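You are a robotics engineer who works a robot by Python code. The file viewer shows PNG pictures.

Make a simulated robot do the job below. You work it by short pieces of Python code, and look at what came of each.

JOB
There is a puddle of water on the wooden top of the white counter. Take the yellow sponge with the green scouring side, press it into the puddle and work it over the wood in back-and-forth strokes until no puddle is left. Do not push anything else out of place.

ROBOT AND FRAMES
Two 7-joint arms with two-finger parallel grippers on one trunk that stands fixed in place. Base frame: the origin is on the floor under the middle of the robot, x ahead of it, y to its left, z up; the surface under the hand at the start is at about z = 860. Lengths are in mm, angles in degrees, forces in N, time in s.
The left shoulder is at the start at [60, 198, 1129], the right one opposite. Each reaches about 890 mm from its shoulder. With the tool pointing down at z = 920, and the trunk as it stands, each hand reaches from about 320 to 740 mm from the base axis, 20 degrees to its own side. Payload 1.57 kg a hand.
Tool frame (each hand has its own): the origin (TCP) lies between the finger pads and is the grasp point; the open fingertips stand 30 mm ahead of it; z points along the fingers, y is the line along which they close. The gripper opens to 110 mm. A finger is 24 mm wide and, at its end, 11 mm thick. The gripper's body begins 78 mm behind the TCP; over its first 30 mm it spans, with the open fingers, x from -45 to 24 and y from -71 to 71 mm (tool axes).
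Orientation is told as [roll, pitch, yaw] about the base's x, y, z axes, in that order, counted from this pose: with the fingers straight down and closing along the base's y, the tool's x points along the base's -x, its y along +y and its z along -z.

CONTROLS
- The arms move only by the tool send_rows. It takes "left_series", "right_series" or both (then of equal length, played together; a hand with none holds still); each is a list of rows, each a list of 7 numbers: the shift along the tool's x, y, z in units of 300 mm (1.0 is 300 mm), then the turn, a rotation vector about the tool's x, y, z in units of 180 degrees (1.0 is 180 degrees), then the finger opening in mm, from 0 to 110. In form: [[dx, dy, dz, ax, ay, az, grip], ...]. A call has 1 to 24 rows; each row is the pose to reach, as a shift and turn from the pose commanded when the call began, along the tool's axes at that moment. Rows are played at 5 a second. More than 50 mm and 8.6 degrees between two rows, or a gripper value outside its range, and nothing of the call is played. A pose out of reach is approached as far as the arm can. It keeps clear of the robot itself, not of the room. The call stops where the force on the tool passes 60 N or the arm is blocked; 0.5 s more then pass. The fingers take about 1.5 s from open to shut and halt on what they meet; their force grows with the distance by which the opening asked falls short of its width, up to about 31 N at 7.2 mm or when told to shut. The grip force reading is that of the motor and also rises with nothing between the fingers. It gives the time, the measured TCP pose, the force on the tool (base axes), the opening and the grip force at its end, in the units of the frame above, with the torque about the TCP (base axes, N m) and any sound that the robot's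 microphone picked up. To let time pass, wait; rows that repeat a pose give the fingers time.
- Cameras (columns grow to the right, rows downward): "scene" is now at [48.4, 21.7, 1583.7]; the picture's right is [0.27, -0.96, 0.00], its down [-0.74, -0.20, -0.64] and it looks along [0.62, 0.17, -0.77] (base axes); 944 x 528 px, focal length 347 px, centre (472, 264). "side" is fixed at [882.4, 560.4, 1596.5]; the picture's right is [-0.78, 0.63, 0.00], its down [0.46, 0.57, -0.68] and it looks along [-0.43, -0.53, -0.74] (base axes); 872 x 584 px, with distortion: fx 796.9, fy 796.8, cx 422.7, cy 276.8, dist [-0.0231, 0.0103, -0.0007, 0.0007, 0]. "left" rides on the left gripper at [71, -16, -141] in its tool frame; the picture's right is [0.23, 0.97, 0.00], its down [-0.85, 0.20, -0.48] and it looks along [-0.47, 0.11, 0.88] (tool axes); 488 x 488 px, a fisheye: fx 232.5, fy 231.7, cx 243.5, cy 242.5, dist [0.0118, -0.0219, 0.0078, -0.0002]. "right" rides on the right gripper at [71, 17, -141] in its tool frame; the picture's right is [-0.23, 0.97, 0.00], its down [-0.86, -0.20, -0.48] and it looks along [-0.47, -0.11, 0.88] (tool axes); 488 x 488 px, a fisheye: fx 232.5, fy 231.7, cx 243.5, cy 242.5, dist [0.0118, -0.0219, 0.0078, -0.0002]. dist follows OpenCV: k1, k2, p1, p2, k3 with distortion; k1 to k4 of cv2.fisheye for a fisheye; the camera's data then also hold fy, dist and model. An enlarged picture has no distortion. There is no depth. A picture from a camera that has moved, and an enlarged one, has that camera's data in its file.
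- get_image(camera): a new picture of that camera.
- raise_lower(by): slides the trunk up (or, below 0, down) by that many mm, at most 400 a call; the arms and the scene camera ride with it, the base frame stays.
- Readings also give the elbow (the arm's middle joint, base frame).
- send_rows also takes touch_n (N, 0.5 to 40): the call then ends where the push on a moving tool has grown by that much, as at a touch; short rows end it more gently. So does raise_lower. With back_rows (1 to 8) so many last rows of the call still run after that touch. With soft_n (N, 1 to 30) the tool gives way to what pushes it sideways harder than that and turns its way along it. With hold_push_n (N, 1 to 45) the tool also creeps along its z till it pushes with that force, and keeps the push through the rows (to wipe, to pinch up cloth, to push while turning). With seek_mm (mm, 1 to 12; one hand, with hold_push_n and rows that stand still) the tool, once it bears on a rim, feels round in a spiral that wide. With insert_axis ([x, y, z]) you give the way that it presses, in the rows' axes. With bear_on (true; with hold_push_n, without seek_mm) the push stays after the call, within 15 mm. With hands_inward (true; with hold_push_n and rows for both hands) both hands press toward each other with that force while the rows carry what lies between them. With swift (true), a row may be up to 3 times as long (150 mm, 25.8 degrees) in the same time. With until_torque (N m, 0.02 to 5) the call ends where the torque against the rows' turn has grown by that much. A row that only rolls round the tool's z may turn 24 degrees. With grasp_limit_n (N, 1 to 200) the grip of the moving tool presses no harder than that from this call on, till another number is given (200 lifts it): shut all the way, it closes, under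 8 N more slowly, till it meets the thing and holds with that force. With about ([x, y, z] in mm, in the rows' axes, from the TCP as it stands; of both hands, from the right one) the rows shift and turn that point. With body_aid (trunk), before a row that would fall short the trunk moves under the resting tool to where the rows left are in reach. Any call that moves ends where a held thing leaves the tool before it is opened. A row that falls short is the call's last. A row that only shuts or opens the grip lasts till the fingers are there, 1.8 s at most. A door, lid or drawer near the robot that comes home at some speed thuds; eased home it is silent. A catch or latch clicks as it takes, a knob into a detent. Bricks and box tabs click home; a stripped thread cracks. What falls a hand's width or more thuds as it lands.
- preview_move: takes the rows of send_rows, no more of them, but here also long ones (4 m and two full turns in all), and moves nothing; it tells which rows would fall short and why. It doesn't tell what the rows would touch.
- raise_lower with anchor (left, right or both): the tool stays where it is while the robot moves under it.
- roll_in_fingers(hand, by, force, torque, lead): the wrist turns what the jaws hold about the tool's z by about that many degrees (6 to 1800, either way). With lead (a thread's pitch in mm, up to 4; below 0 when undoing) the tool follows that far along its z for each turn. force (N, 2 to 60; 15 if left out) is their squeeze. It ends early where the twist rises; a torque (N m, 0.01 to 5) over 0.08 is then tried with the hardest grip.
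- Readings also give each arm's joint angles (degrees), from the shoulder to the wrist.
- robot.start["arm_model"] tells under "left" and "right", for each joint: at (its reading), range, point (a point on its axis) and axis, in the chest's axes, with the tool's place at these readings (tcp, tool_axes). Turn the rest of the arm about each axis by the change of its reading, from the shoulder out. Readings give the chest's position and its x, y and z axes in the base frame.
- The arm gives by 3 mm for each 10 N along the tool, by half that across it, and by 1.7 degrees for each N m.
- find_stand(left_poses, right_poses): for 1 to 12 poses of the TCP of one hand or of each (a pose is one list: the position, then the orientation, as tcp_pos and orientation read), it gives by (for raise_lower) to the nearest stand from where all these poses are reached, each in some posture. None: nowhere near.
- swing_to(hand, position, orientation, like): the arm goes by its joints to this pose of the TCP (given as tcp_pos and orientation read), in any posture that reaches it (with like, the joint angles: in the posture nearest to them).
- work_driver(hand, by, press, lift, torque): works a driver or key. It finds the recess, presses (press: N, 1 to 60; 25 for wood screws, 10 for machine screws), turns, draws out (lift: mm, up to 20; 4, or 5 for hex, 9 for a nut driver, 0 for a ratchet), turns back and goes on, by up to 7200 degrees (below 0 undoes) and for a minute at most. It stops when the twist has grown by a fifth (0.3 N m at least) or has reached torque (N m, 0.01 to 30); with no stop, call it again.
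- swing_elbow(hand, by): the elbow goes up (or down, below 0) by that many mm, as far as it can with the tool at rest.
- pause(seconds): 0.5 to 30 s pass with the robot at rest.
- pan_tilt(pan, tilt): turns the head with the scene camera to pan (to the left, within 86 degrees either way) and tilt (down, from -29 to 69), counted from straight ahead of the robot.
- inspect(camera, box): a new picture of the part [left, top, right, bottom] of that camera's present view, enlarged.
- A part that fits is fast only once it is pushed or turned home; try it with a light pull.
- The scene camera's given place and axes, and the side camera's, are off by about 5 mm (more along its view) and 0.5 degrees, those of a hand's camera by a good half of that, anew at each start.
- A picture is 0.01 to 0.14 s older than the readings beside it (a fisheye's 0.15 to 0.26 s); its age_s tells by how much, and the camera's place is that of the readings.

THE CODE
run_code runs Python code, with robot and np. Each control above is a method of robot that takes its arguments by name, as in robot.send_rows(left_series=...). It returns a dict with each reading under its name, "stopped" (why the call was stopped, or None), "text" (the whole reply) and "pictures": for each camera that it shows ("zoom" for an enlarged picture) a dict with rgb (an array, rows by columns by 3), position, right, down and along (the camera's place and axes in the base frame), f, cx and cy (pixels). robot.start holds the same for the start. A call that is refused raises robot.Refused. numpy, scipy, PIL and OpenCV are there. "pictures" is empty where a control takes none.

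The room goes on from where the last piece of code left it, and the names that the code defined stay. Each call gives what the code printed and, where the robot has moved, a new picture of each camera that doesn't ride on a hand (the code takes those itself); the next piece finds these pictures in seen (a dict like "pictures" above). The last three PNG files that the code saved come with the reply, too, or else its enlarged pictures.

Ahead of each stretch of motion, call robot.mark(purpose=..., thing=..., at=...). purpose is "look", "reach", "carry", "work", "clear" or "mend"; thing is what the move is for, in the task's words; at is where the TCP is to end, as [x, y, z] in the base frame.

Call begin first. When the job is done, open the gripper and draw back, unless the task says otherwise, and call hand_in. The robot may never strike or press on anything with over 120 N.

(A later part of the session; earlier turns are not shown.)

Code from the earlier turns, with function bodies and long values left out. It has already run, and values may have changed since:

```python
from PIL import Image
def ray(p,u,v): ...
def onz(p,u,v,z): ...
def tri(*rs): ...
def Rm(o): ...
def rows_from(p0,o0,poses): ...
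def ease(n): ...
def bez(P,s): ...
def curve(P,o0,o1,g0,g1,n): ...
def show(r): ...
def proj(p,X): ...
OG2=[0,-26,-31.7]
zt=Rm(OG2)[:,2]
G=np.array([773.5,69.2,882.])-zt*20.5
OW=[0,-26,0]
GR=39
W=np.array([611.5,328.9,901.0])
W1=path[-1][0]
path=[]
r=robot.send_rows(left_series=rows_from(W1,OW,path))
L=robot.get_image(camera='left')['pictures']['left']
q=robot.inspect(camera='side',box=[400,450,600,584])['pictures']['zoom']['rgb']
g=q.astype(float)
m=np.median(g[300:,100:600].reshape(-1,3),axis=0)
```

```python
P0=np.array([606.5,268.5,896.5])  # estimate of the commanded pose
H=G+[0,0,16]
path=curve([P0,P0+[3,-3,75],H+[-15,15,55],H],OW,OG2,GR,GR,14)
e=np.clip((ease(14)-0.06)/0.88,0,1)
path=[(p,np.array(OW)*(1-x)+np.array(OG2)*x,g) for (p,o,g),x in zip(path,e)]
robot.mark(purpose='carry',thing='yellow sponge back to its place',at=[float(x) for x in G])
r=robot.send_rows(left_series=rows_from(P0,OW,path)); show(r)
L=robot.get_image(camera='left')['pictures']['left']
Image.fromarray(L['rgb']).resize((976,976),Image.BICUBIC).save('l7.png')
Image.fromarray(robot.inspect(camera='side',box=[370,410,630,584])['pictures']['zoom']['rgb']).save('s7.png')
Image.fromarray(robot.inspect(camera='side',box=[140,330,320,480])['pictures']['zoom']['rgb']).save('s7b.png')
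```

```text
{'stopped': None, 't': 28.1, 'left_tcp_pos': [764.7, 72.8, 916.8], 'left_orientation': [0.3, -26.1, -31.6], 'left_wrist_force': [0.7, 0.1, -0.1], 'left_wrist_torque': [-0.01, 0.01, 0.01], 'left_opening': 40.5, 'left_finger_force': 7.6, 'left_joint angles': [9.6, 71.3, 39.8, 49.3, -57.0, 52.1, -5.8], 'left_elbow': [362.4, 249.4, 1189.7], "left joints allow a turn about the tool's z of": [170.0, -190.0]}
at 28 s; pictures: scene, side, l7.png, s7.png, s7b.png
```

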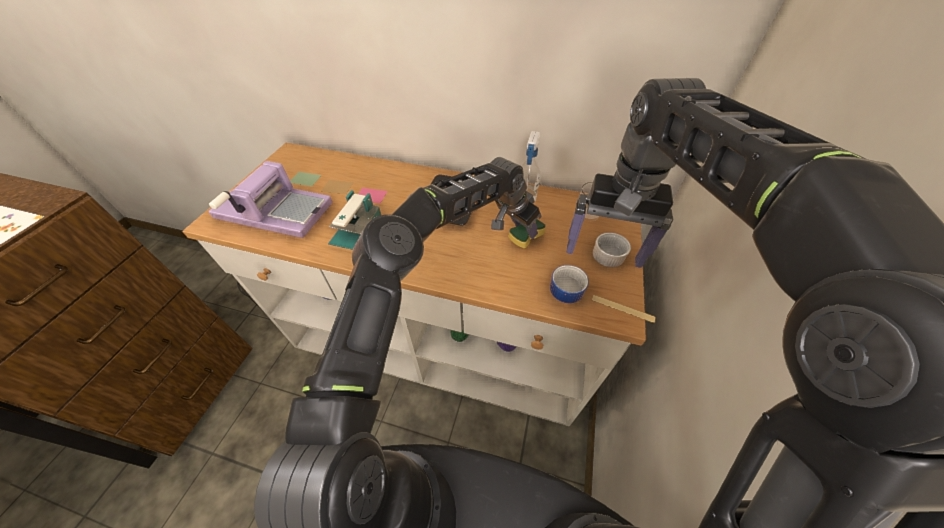

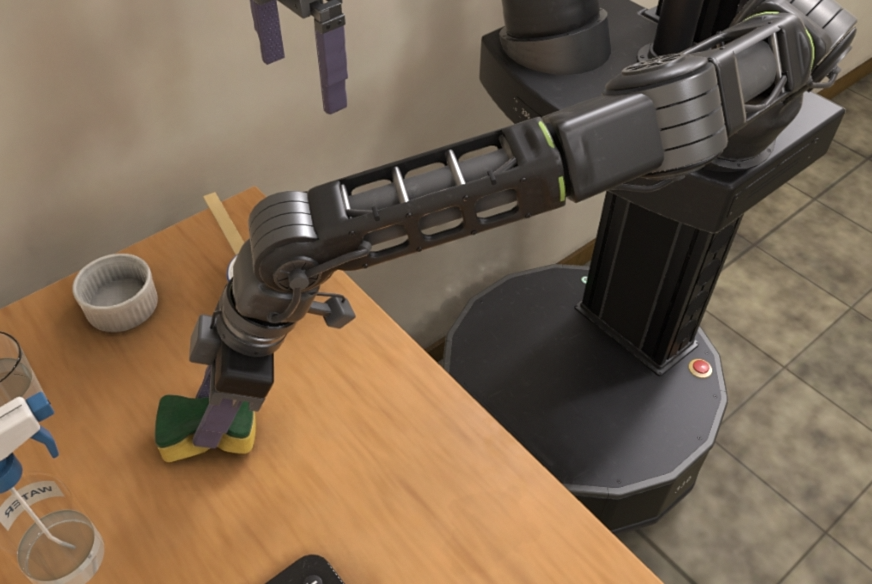

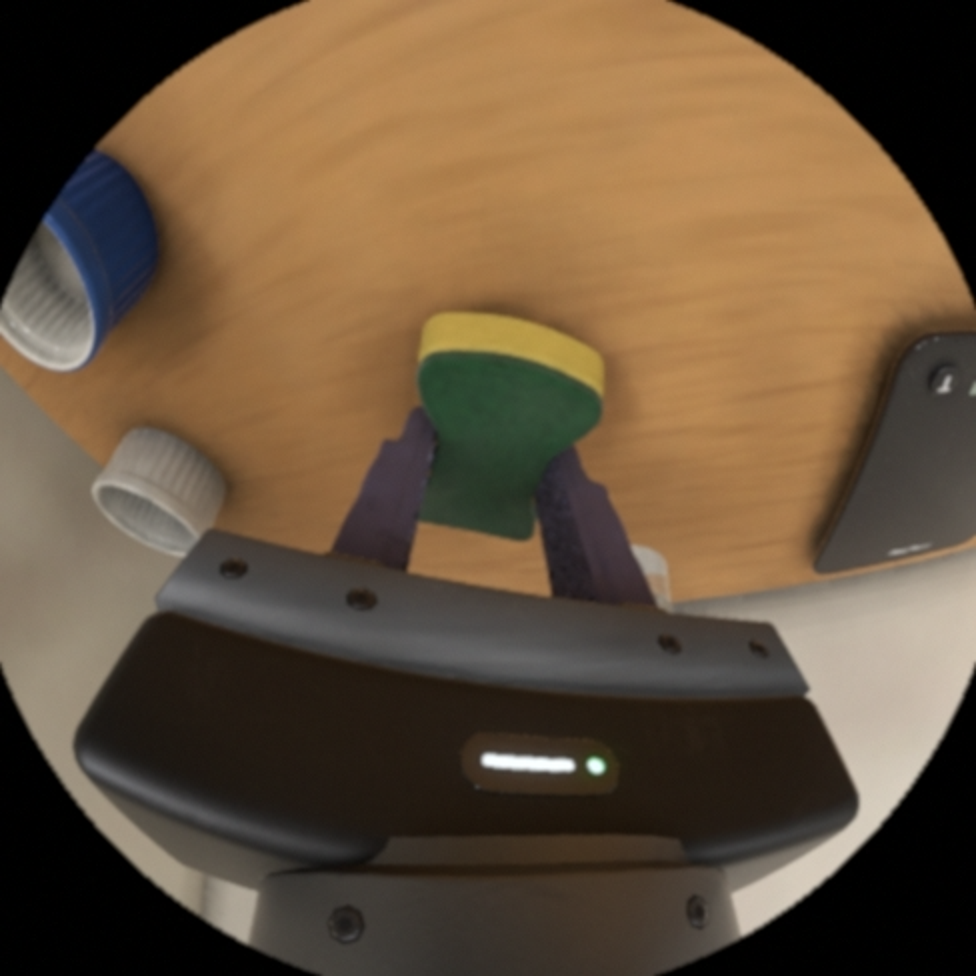

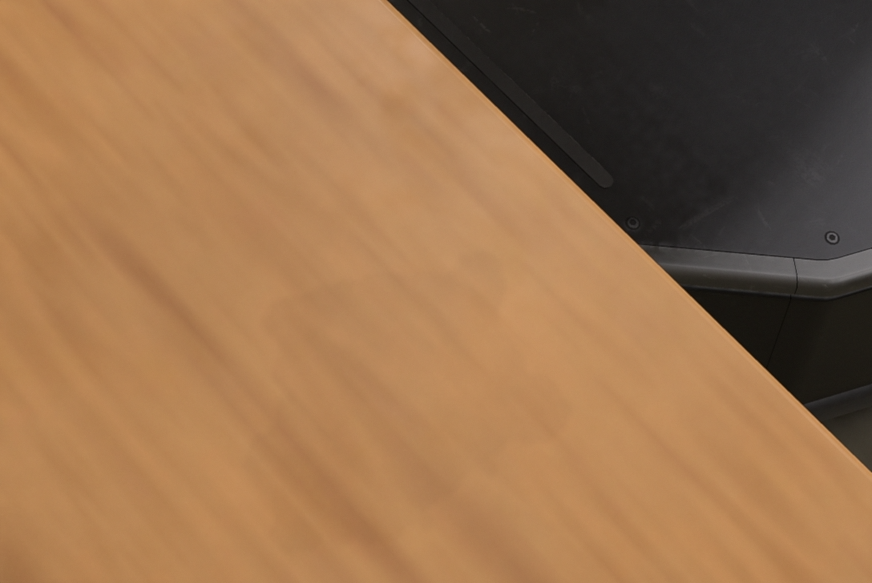

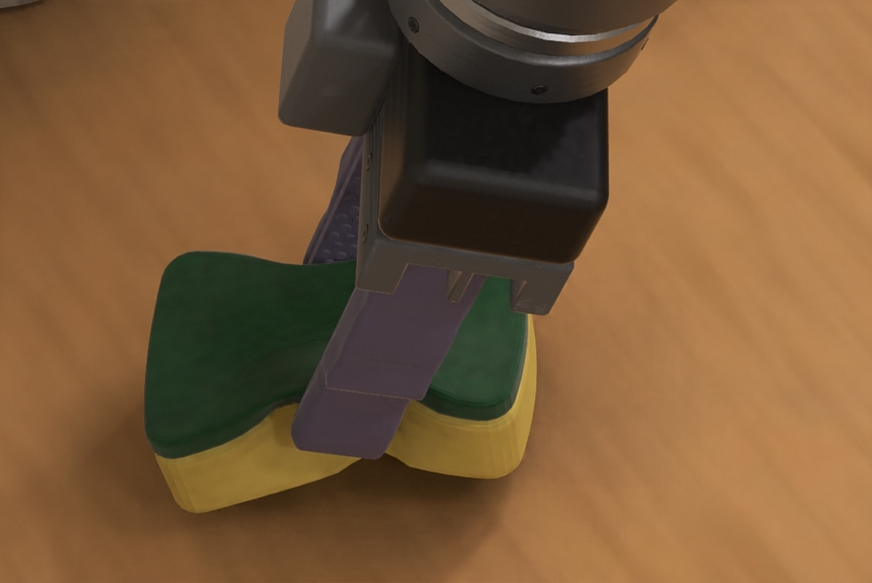

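```python
D=G+[0,1,2.5]
robot.mark(purpose='carry',thing='yellow sponge back to its place',at=[float(x) for x in D])
r=robot.send_rows(left_series=rows_from(H,OG2,curve([H,D],OG2,OG2,GR,GR,3))); show(r)
E=np.array([640,150,1070.])
robot.mark(purpose='clear',thing='yellow sponge',at=[float(x) for x in E])
r=robot.send_rows(left_series=[[0,0,0,0,0,0,90]]); show(r)
if r['left_opening']>80:
    path=curve([D,D-zt*110,E],OG2,[0,-18,-25],90,100,9)
    r=robot.send_rows(left_series=rows_from(D,OG2,path)); show(r)
Image.fromarray(robot.inspect(camera='side',box=[130,330,660,584])['pictures']['zoom']['rgb']).save('f1.png')
Image.fromarray(robot.inspect(camera='right',box=[370,135,480,240])['pictures']['zoom']['rgb']).resize((976,976),Image.BICUBIC).save('f2.png')
Image.fromarray(robot.get_image(camera='left')['pictures']['left']['rgb']).resize((976,976),Image.BICUBIC).save('f3.png')
```

```text
{'stopped': None, 't': 29.0, 'left_tcp_pos': [764.4, 73.8, 904.7], 'left_orientation': [0.3, -26.1, -31.6], 'left_wrist_force': [1.0, -0.3, 0.8], 'left_wrist_torque': [-0.02, 0.03, 0.02], 'left_opening': 40.8, 'left_finger_force': 7.1, 'left_joint angles': [10.0, 72.2, 39.2, 49.5, -57.1, 50.8, -5.8], 'left_elbow': [362.3, 249.3, 1180.4], "left joints allow a turn about the tool's z of": [170.0, -190.0]}
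{'stopped': None, 't': 30.2, 'left_tcp_pos': [764.3, 74.8, 902.3], 'left_orientation': [0.2, -25.9, -32.0], 'left_wrist_force': [-0.5, -0.5, 0.0], 'left_mean force': [0.19, 0.06, 0.55], 'left_wrist_torque': [0.02, -0.01, -0.03], 'left_opening': 89.9, 'left_finger_force': 0.1, 'left_joint angles': [10.8, 73.2, 42.0, 48.9, -59.5, 52.1, -6.1], 'left_elbow': [360.8, 250.8, 1176.3], "left joints allow a turn about the tool's z of": [170.0, -190.0]}
{'stopped': None, 't': 32.6, 'left_tcp_pos': [639.6, 148.1, 1070.1], 'left_orientation': [-0.1, -17.9, -24.9], 'left_wrist_force': [0.8, 0.0, -0.5], 'left_wrist_torque': [-0.02, -0.04, 0.04], 'left_opening': 100.2, 'left_finger_force': 0.1, 'left_joint angles': [22.7, 39.0, 48.0, 80.5, -49.1, 65.1, 6.5], 'left_elbow': [266.7, 326.2, 1318.2], "left joints allow a turn about the tool's z of": [180.0, -180.0]}
at 33 s; pictures: scene, side, f1.png, f2.png, f3.png
```

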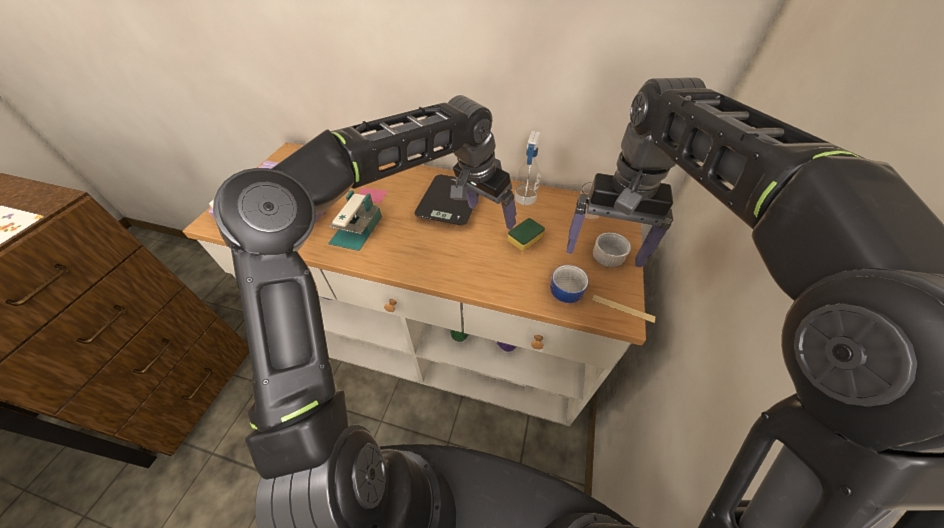

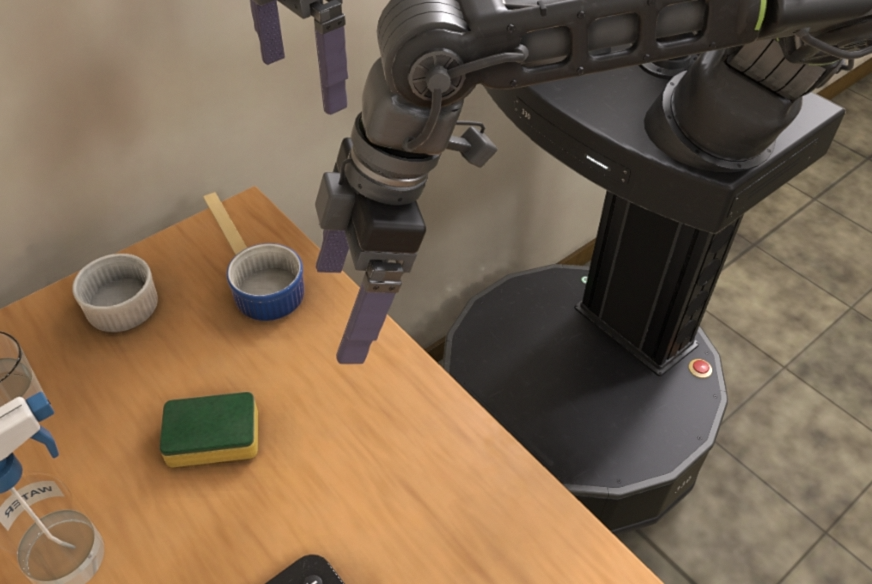

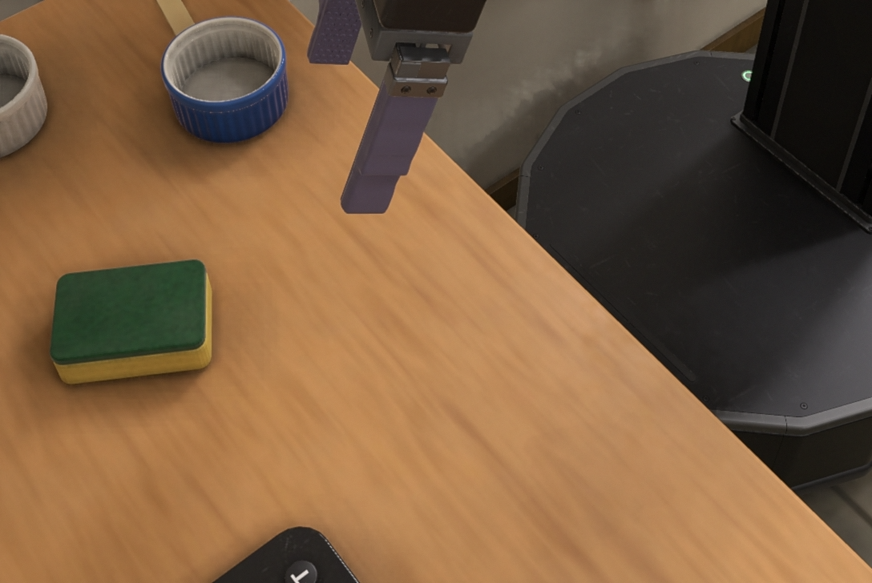

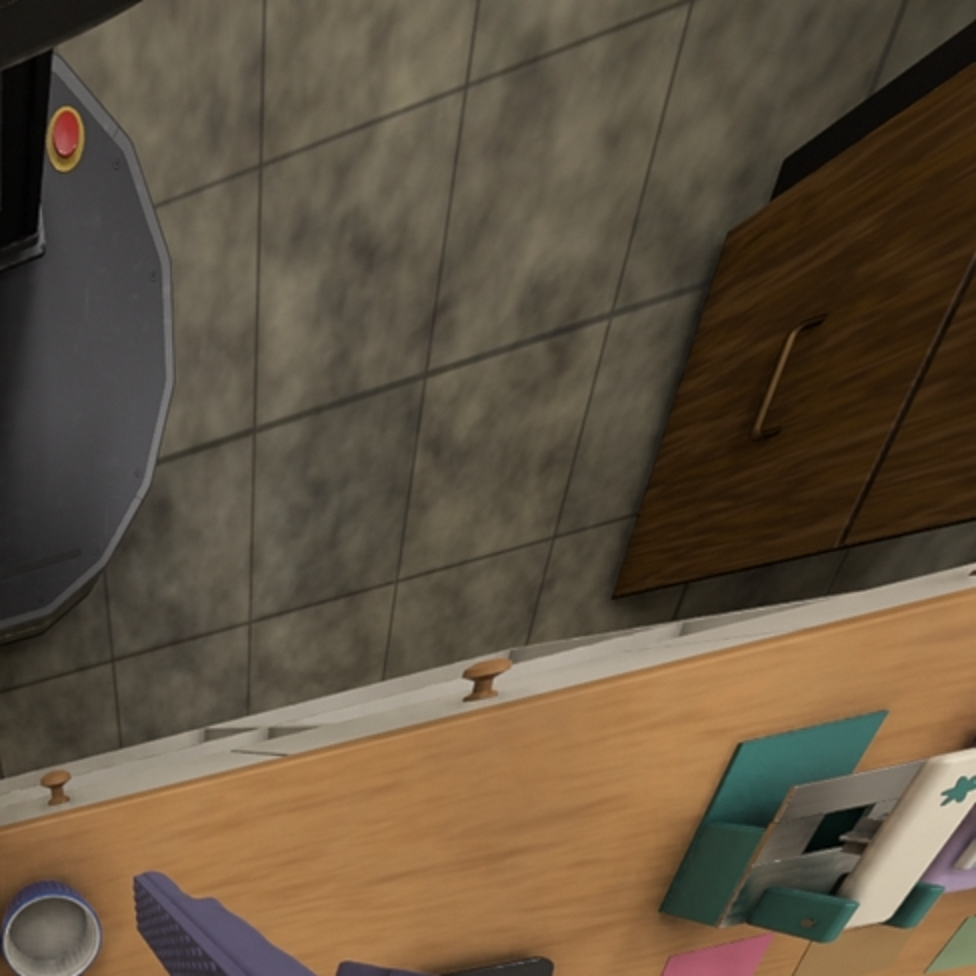

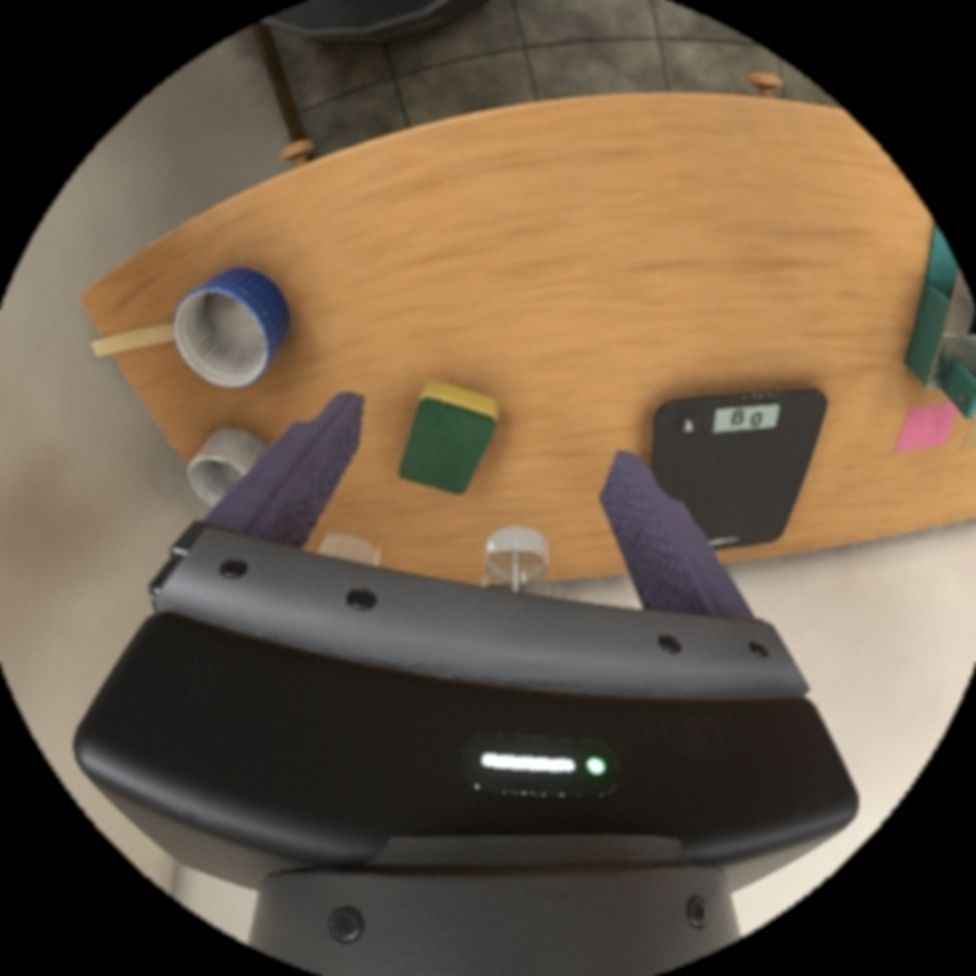

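Request:
hand_in()

```text
Handed in.
```

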